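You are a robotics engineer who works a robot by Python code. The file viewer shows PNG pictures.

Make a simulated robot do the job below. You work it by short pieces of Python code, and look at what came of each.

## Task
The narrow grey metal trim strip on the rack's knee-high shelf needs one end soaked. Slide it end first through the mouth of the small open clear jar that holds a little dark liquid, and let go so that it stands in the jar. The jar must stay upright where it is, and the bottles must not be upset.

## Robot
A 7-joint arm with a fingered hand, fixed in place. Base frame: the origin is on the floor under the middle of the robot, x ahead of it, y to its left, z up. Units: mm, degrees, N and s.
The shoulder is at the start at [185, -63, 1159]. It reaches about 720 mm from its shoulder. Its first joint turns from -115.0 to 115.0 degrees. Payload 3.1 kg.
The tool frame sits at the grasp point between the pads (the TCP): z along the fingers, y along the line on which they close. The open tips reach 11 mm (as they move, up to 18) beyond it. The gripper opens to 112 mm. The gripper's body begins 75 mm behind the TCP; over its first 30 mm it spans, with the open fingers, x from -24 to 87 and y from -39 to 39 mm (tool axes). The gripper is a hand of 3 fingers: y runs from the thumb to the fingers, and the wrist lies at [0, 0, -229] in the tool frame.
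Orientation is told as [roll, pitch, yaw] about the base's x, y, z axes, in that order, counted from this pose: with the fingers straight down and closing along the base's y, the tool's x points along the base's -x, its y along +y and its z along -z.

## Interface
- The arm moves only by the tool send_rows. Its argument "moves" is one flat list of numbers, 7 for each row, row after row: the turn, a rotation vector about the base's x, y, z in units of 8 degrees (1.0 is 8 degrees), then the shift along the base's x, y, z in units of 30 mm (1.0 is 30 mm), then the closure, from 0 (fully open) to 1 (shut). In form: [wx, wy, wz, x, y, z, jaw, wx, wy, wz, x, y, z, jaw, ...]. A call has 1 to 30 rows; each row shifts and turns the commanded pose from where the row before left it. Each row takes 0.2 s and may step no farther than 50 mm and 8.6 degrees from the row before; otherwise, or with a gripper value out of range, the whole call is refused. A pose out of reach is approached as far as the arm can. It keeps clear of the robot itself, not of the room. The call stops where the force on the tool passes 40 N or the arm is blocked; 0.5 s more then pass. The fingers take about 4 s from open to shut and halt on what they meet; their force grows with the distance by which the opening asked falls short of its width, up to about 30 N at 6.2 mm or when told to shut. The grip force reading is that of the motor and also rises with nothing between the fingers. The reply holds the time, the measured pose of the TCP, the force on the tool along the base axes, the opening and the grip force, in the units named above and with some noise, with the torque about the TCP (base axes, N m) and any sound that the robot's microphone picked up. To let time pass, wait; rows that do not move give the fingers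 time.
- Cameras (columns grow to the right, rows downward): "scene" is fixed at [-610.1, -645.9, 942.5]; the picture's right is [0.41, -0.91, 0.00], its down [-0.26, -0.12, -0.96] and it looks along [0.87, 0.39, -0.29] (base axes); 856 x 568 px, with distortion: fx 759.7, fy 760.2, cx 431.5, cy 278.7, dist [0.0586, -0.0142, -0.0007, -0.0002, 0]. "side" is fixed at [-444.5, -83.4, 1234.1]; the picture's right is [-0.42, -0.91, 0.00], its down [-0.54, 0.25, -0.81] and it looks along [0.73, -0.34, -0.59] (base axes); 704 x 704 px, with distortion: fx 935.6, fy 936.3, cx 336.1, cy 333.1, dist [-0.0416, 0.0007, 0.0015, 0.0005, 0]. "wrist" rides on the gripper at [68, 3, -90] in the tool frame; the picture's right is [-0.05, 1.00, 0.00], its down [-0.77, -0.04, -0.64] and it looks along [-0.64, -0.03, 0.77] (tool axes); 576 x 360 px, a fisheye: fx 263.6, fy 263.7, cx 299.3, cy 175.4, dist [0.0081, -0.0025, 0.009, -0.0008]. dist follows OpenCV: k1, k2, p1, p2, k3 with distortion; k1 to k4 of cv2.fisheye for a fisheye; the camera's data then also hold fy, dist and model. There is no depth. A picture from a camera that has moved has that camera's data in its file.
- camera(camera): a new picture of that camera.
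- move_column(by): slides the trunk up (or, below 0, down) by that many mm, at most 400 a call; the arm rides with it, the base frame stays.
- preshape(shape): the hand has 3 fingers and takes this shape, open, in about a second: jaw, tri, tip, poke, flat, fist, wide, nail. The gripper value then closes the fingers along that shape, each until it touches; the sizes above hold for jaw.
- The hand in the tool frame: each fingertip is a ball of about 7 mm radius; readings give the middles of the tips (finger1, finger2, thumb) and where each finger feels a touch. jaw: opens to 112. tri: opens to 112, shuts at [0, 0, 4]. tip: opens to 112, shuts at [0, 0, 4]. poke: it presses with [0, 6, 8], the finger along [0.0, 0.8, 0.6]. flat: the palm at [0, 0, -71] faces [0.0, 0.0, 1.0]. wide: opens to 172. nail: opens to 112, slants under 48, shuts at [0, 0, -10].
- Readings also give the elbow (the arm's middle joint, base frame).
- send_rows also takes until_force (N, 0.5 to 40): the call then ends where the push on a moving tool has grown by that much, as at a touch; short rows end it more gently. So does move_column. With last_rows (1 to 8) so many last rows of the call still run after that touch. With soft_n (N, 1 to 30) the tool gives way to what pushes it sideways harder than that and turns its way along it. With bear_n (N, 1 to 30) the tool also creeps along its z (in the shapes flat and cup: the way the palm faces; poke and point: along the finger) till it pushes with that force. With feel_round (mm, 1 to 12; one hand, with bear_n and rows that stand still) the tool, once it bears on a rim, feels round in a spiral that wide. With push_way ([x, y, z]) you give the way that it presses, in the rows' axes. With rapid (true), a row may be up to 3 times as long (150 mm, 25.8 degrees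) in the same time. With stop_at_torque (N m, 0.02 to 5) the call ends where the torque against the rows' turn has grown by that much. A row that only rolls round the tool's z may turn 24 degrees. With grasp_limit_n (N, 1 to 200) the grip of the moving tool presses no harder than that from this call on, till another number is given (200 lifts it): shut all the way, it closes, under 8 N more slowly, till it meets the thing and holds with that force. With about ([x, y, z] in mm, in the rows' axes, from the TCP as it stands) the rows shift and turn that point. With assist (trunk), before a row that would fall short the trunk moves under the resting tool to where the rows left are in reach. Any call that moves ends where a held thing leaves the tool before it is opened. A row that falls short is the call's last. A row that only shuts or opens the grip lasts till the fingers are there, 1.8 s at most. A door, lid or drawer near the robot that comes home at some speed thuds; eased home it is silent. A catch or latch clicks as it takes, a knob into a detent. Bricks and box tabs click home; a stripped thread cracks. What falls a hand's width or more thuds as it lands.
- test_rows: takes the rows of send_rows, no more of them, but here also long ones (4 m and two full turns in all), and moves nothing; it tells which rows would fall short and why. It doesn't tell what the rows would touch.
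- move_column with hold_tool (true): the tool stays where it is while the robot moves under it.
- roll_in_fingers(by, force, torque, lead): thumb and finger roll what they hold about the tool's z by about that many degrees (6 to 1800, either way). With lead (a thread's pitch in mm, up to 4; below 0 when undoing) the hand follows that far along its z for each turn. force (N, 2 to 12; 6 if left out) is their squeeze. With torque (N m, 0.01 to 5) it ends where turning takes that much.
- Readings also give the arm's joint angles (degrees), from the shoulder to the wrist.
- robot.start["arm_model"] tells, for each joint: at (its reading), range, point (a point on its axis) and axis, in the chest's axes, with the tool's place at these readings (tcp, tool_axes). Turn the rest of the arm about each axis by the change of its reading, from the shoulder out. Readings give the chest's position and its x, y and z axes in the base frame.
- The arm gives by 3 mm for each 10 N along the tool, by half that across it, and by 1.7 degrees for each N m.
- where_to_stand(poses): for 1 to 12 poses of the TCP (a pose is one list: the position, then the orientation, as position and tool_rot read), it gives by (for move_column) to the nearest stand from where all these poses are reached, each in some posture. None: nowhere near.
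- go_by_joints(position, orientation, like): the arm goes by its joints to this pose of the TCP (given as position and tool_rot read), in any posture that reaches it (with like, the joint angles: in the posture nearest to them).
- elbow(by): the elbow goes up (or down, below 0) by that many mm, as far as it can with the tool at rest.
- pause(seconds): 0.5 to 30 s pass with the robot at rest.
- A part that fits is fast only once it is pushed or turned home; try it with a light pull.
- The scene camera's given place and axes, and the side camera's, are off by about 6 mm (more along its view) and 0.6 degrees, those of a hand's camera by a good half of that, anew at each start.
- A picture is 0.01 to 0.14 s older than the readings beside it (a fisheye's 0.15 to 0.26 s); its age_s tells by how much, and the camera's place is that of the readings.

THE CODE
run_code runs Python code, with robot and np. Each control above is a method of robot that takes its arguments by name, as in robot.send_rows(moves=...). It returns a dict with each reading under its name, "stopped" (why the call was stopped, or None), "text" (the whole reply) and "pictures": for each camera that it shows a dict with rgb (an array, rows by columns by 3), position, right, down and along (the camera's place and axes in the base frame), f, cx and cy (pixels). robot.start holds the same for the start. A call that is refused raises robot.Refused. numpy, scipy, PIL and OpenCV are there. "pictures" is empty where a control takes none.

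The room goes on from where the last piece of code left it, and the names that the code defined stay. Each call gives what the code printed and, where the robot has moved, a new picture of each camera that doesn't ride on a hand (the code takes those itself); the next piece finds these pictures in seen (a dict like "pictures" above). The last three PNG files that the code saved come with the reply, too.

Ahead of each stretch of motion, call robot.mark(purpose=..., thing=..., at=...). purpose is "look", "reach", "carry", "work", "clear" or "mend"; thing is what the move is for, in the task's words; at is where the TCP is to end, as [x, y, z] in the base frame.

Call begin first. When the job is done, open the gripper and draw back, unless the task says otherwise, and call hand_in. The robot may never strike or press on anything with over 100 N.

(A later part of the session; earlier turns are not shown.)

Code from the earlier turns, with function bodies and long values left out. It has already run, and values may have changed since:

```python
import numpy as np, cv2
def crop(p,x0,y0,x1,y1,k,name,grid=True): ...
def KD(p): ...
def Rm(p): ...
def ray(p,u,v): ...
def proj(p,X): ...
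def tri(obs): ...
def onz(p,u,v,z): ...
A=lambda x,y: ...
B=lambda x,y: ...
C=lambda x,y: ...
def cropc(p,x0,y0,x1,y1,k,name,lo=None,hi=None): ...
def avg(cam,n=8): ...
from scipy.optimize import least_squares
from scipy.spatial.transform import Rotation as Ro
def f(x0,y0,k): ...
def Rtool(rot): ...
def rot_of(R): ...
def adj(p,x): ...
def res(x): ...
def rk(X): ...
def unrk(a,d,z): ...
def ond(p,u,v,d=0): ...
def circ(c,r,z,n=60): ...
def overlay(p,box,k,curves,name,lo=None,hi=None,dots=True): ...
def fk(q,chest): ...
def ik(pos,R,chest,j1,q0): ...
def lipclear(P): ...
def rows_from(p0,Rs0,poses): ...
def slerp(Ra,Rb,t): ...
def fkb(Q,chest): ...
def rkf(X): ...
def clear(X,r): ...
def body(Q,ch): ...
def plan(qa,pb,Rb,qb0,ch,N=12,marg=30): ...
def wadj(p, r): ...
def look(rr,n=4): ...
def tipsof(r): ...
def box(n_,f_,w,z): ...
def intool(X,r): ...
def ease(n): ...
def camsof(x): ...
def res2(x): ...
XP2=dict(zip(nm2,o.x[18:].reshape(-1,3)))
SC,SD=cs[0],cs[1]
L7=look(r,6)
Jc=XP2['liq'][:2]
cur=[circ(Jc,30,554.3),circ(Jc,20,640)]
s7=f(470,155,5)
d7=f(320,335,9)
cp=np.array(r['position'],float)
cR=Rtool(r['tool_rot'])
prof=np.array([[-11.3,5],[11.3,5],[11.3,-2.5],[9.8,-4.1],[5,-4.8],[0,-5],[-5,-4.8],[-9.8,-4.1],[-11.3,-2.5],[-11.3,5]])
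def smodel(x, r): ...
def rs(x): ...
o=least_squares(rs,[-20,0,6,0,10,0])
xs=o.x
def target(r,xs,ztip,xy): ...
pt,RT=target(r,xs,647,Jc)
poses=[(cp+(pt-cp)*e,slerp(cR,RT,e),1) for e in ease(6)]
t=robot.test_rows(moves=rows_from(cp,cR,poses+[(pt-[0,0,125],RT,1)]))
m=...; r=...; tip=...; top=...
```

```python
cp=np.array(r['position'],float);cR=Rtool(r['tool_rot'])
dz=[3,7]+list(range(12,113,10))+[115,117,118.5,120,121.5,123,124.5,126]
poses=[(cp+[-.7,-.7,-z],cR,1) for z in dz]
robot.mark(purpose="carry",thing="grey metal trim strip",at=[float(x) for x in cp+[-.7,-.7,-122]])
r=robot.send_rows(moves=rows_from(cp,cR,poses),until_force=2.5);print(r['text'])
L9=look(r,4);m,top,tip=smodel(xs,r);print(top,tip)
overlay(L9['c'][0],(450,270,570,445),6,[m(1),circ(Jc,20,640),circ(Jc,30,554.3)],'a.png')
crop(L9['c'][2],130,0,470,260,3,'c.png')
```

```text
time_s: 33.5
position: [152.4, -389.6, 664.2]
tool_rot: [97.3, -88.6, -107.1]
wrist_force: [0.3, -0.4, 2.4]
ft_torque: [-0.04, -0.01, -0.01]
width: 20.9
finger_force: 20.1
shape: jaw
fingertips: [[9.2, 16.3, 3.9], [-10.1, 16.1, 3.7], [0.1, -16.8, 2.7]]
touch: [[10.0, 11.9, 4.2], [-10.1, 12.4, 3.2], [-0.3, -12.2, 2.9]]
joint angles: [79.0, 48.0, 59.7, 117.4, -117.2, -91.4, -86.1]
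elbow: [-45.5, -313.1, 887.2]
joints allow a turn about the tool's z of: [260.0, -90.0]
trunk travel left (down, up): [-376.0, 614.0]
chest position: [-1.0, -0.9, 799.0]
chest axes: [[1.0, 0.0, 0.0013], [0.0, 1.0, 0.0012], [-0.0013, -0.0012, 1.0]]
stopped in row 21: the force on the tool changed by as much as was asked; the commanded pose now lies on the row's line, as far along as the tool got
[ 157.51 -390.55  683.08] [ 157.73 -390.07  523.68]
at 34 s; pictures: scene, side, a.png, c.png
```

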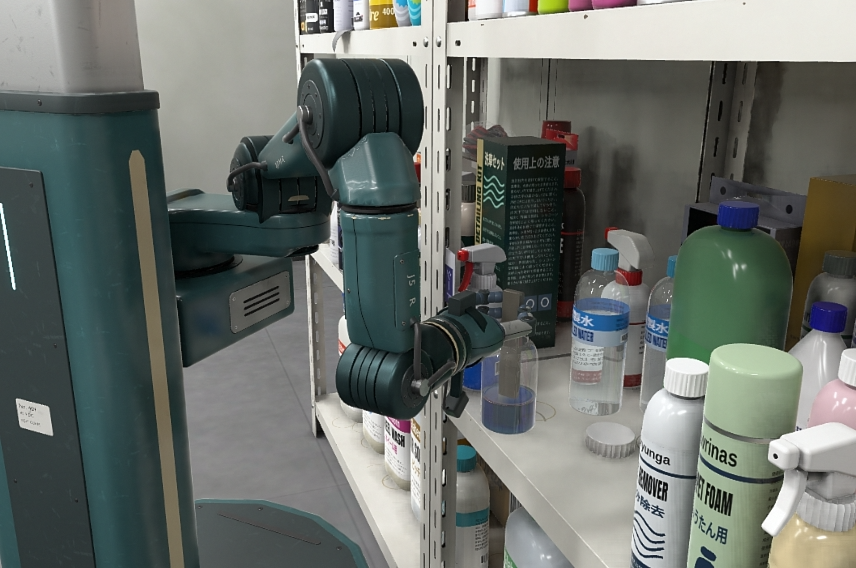

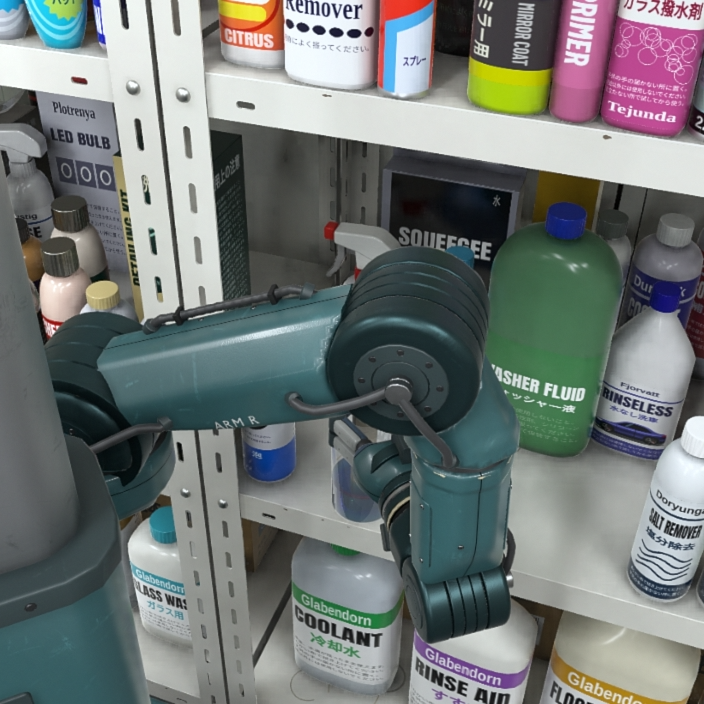

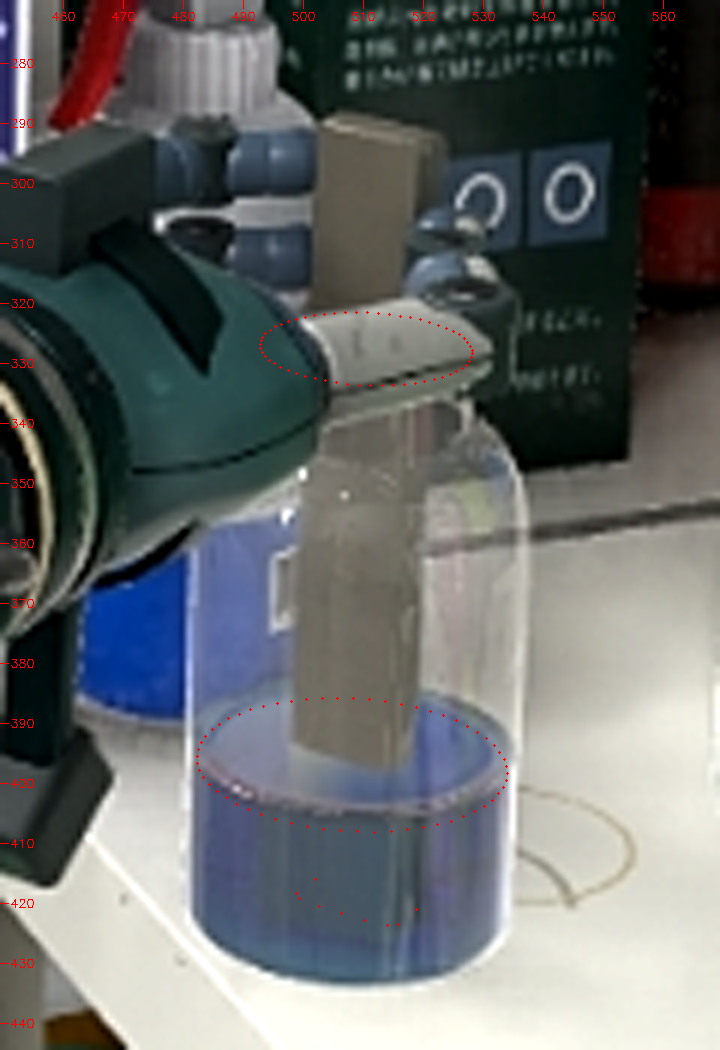

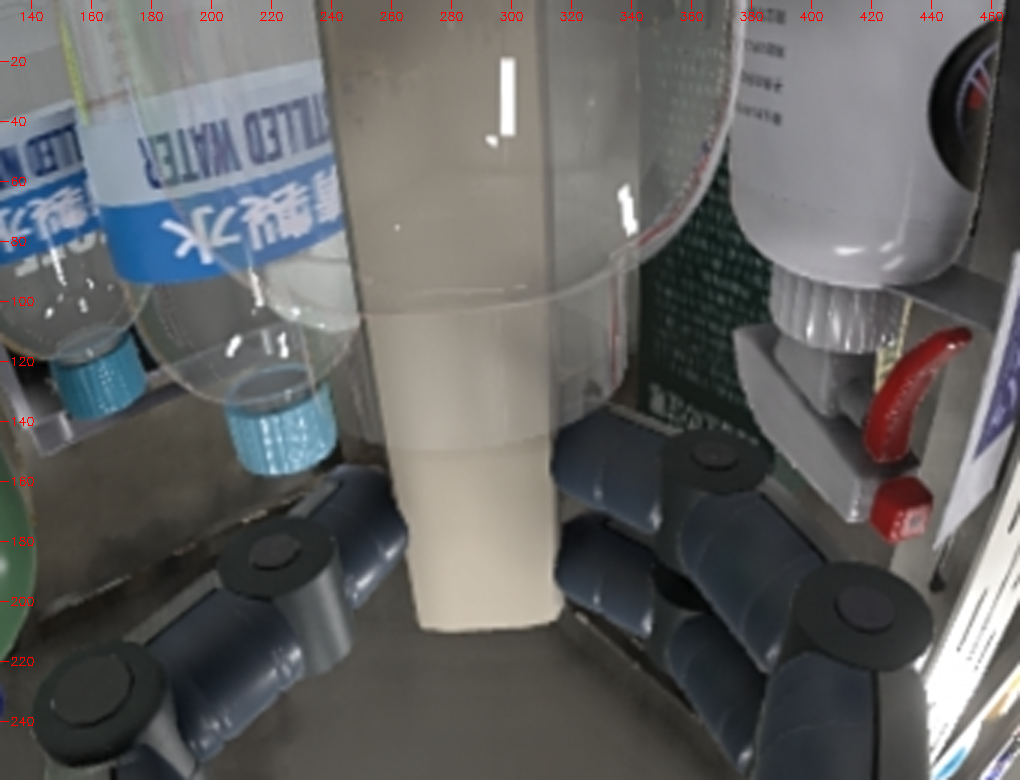

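```python
cp=np.array(r['position'],float);cR=Rtool(r['tool_rot'])
end=cp-cR[:,2]*115+[0,0,15]
poses=[(cp,cR,j) for j in(.80,.76,.71,.66,.61)]
E=ease(13)
poses+=[(cp+(end-cp)*e,cR,max(0,.56-.05*i)) for i,e in enumerate(E)]
mv=rows_from(cp,cR,poses);t=robot.test_rows(moves=mv);print(t['text'])
if 'every row' in t['text']:
    robot.mark(purpose="clear",thing="grey metal trim strip",at=[float(x) for x in end])
    r=robot.send_rows(moves=mv);print(r['text'])
    L10=look(r,4)
    cur=[circ(Jc,20,640),circ(Jc,31,524)]
    overlay(L10['c'][0],(450,270,570,445),6,cur,'a.png')
    overlay(L10['c'][1],(300,350,440,540),5,cur,'b.png')
    crop(L10['c'][2],0,0,576,360,2,'c.png')
```

```text
every row is in reach
fingertips at the last pose, as now bent (base frame): [[45.0, -354.0, 668.0], [45.0, -354.0, 688.0], [38.0, -386.0, 678.0]]
time_s: 38.4
position: [39.2, -368.3, 677.4]
tool_rot: [97.3, -88.6, -107.1]
wrist_force: [-0.3, 0.4, -0.2]
ft_torque: [0.0, 0.02, 0.0]
width: 112.1
finger_force: 0.0
shape: jaw
fingertips: [[9.6, 63.2, 4.9], [-9.6, 63.3, 4.1], [0.3, -64.5, 3.8]]
joint angles: [93.2, 48.2, 58.9, 107.6, -130.8, -99.0, -78.6]
elbow: [-117.3, -276.8, 891.9]
joints allow a turn about the tool's z of: [250.0, -110.0]
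trunk travel left (down, up): [-376.0, 614.0]
chest position: [-1.3, -1.2, 799.3]
chest axes: [[1.0, 0.0, 0.0019], [0.0, 1.0, 0.0013], [-0.0019, -0.0013, 1.0]]
at 38 s; pictures: scene, side, a.png, b.png, c.png
```

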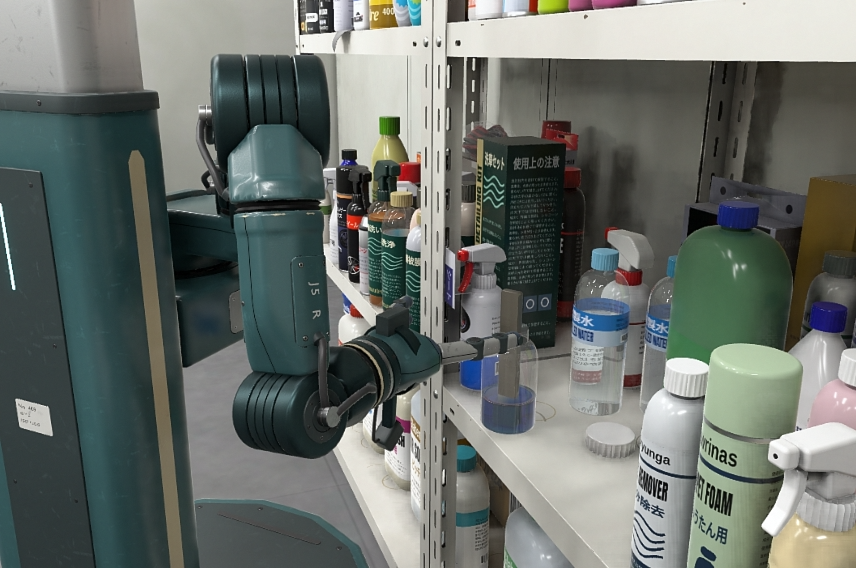

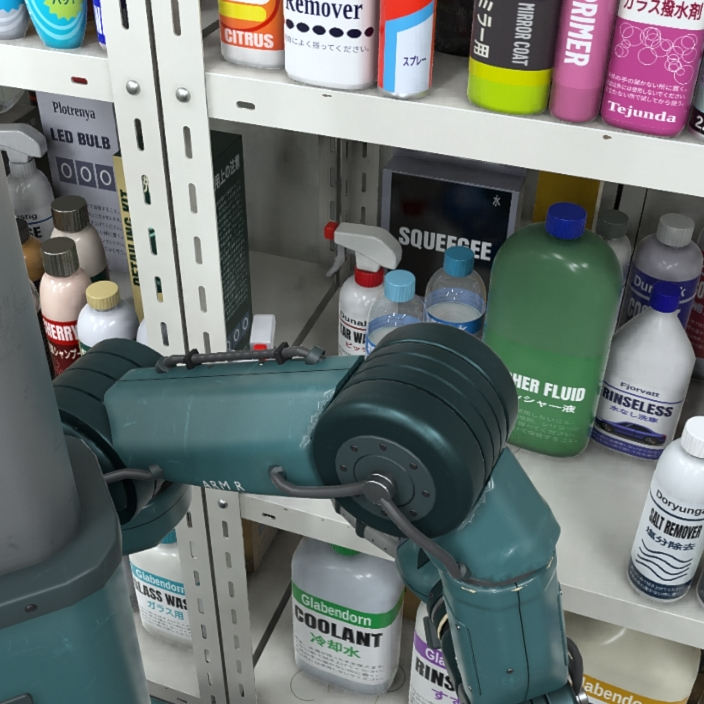

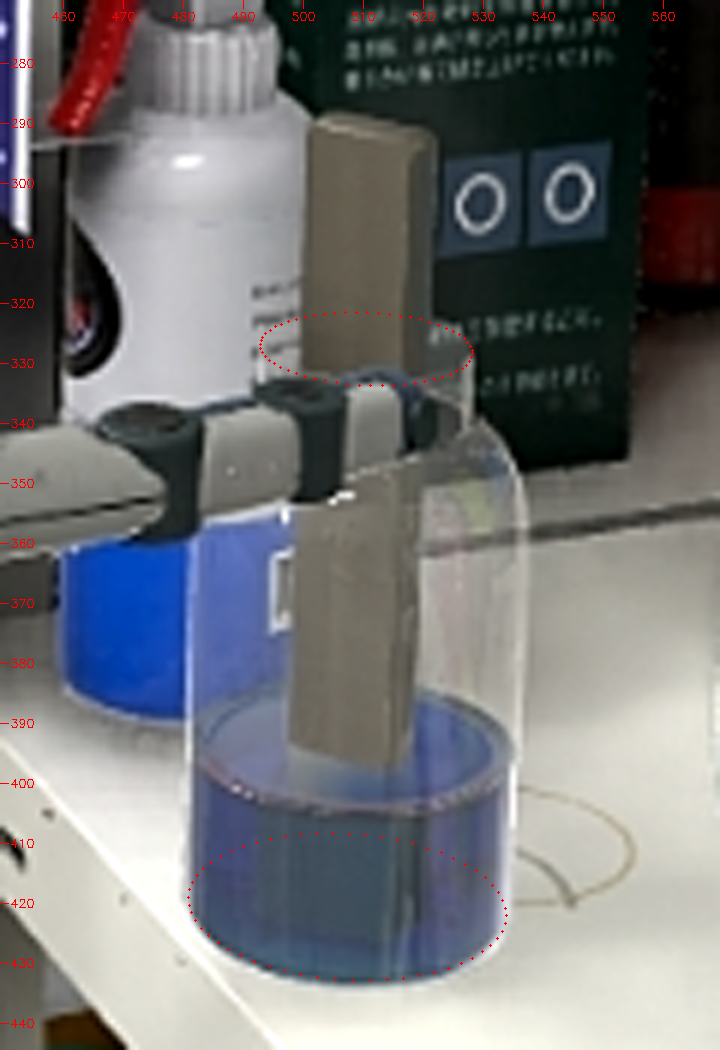

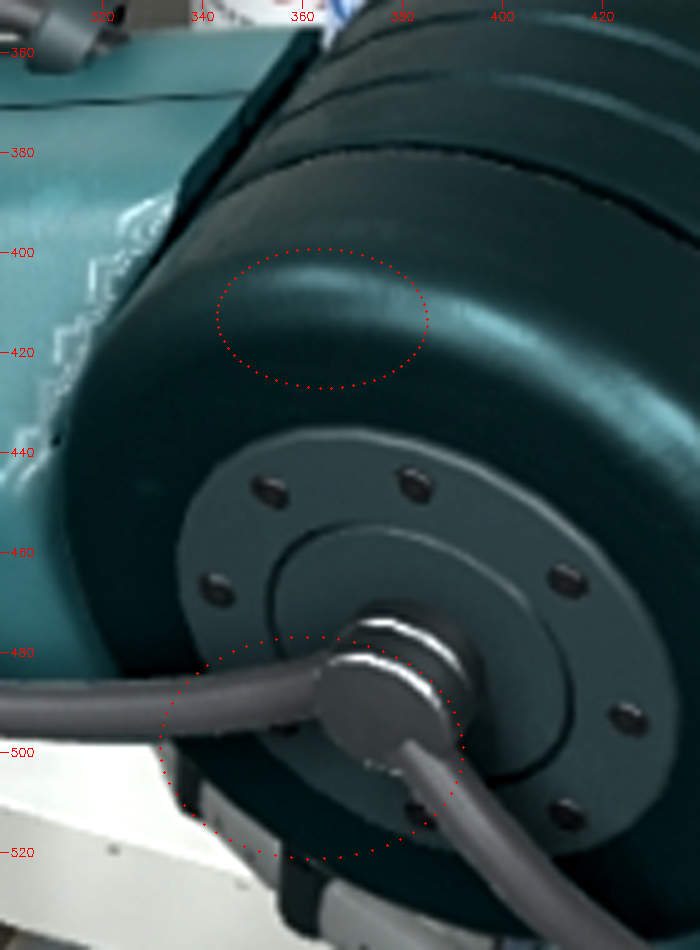

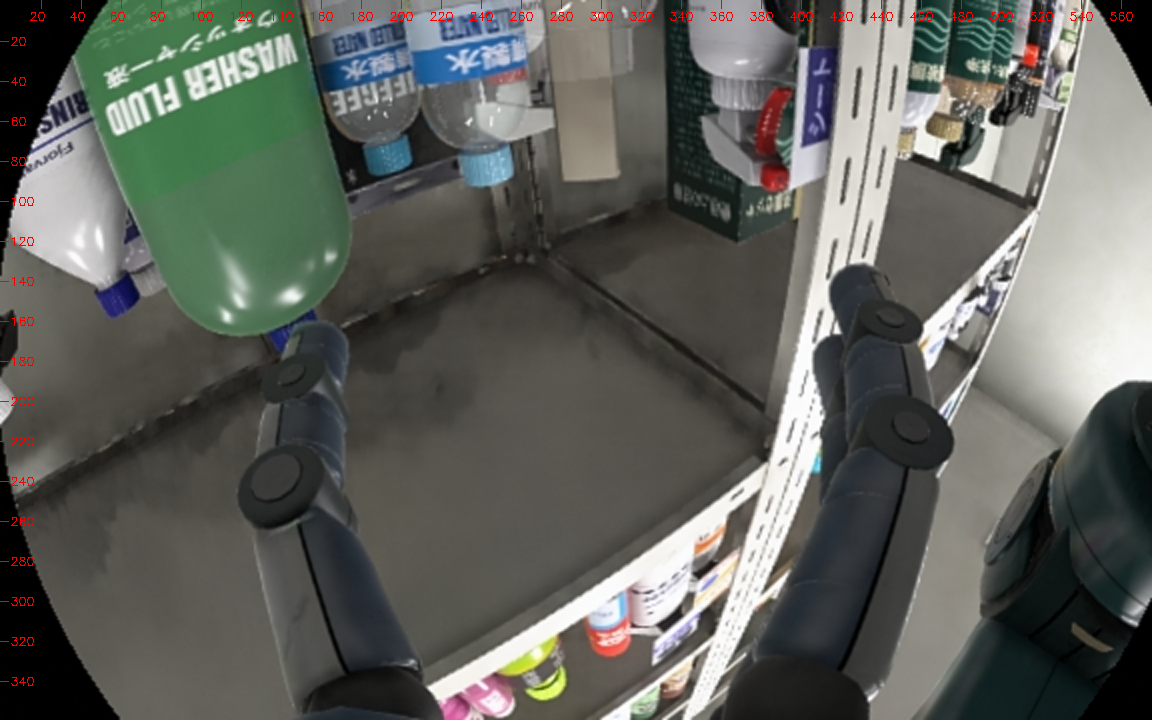

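Request:
hand_in()

```text
Handed in.
```

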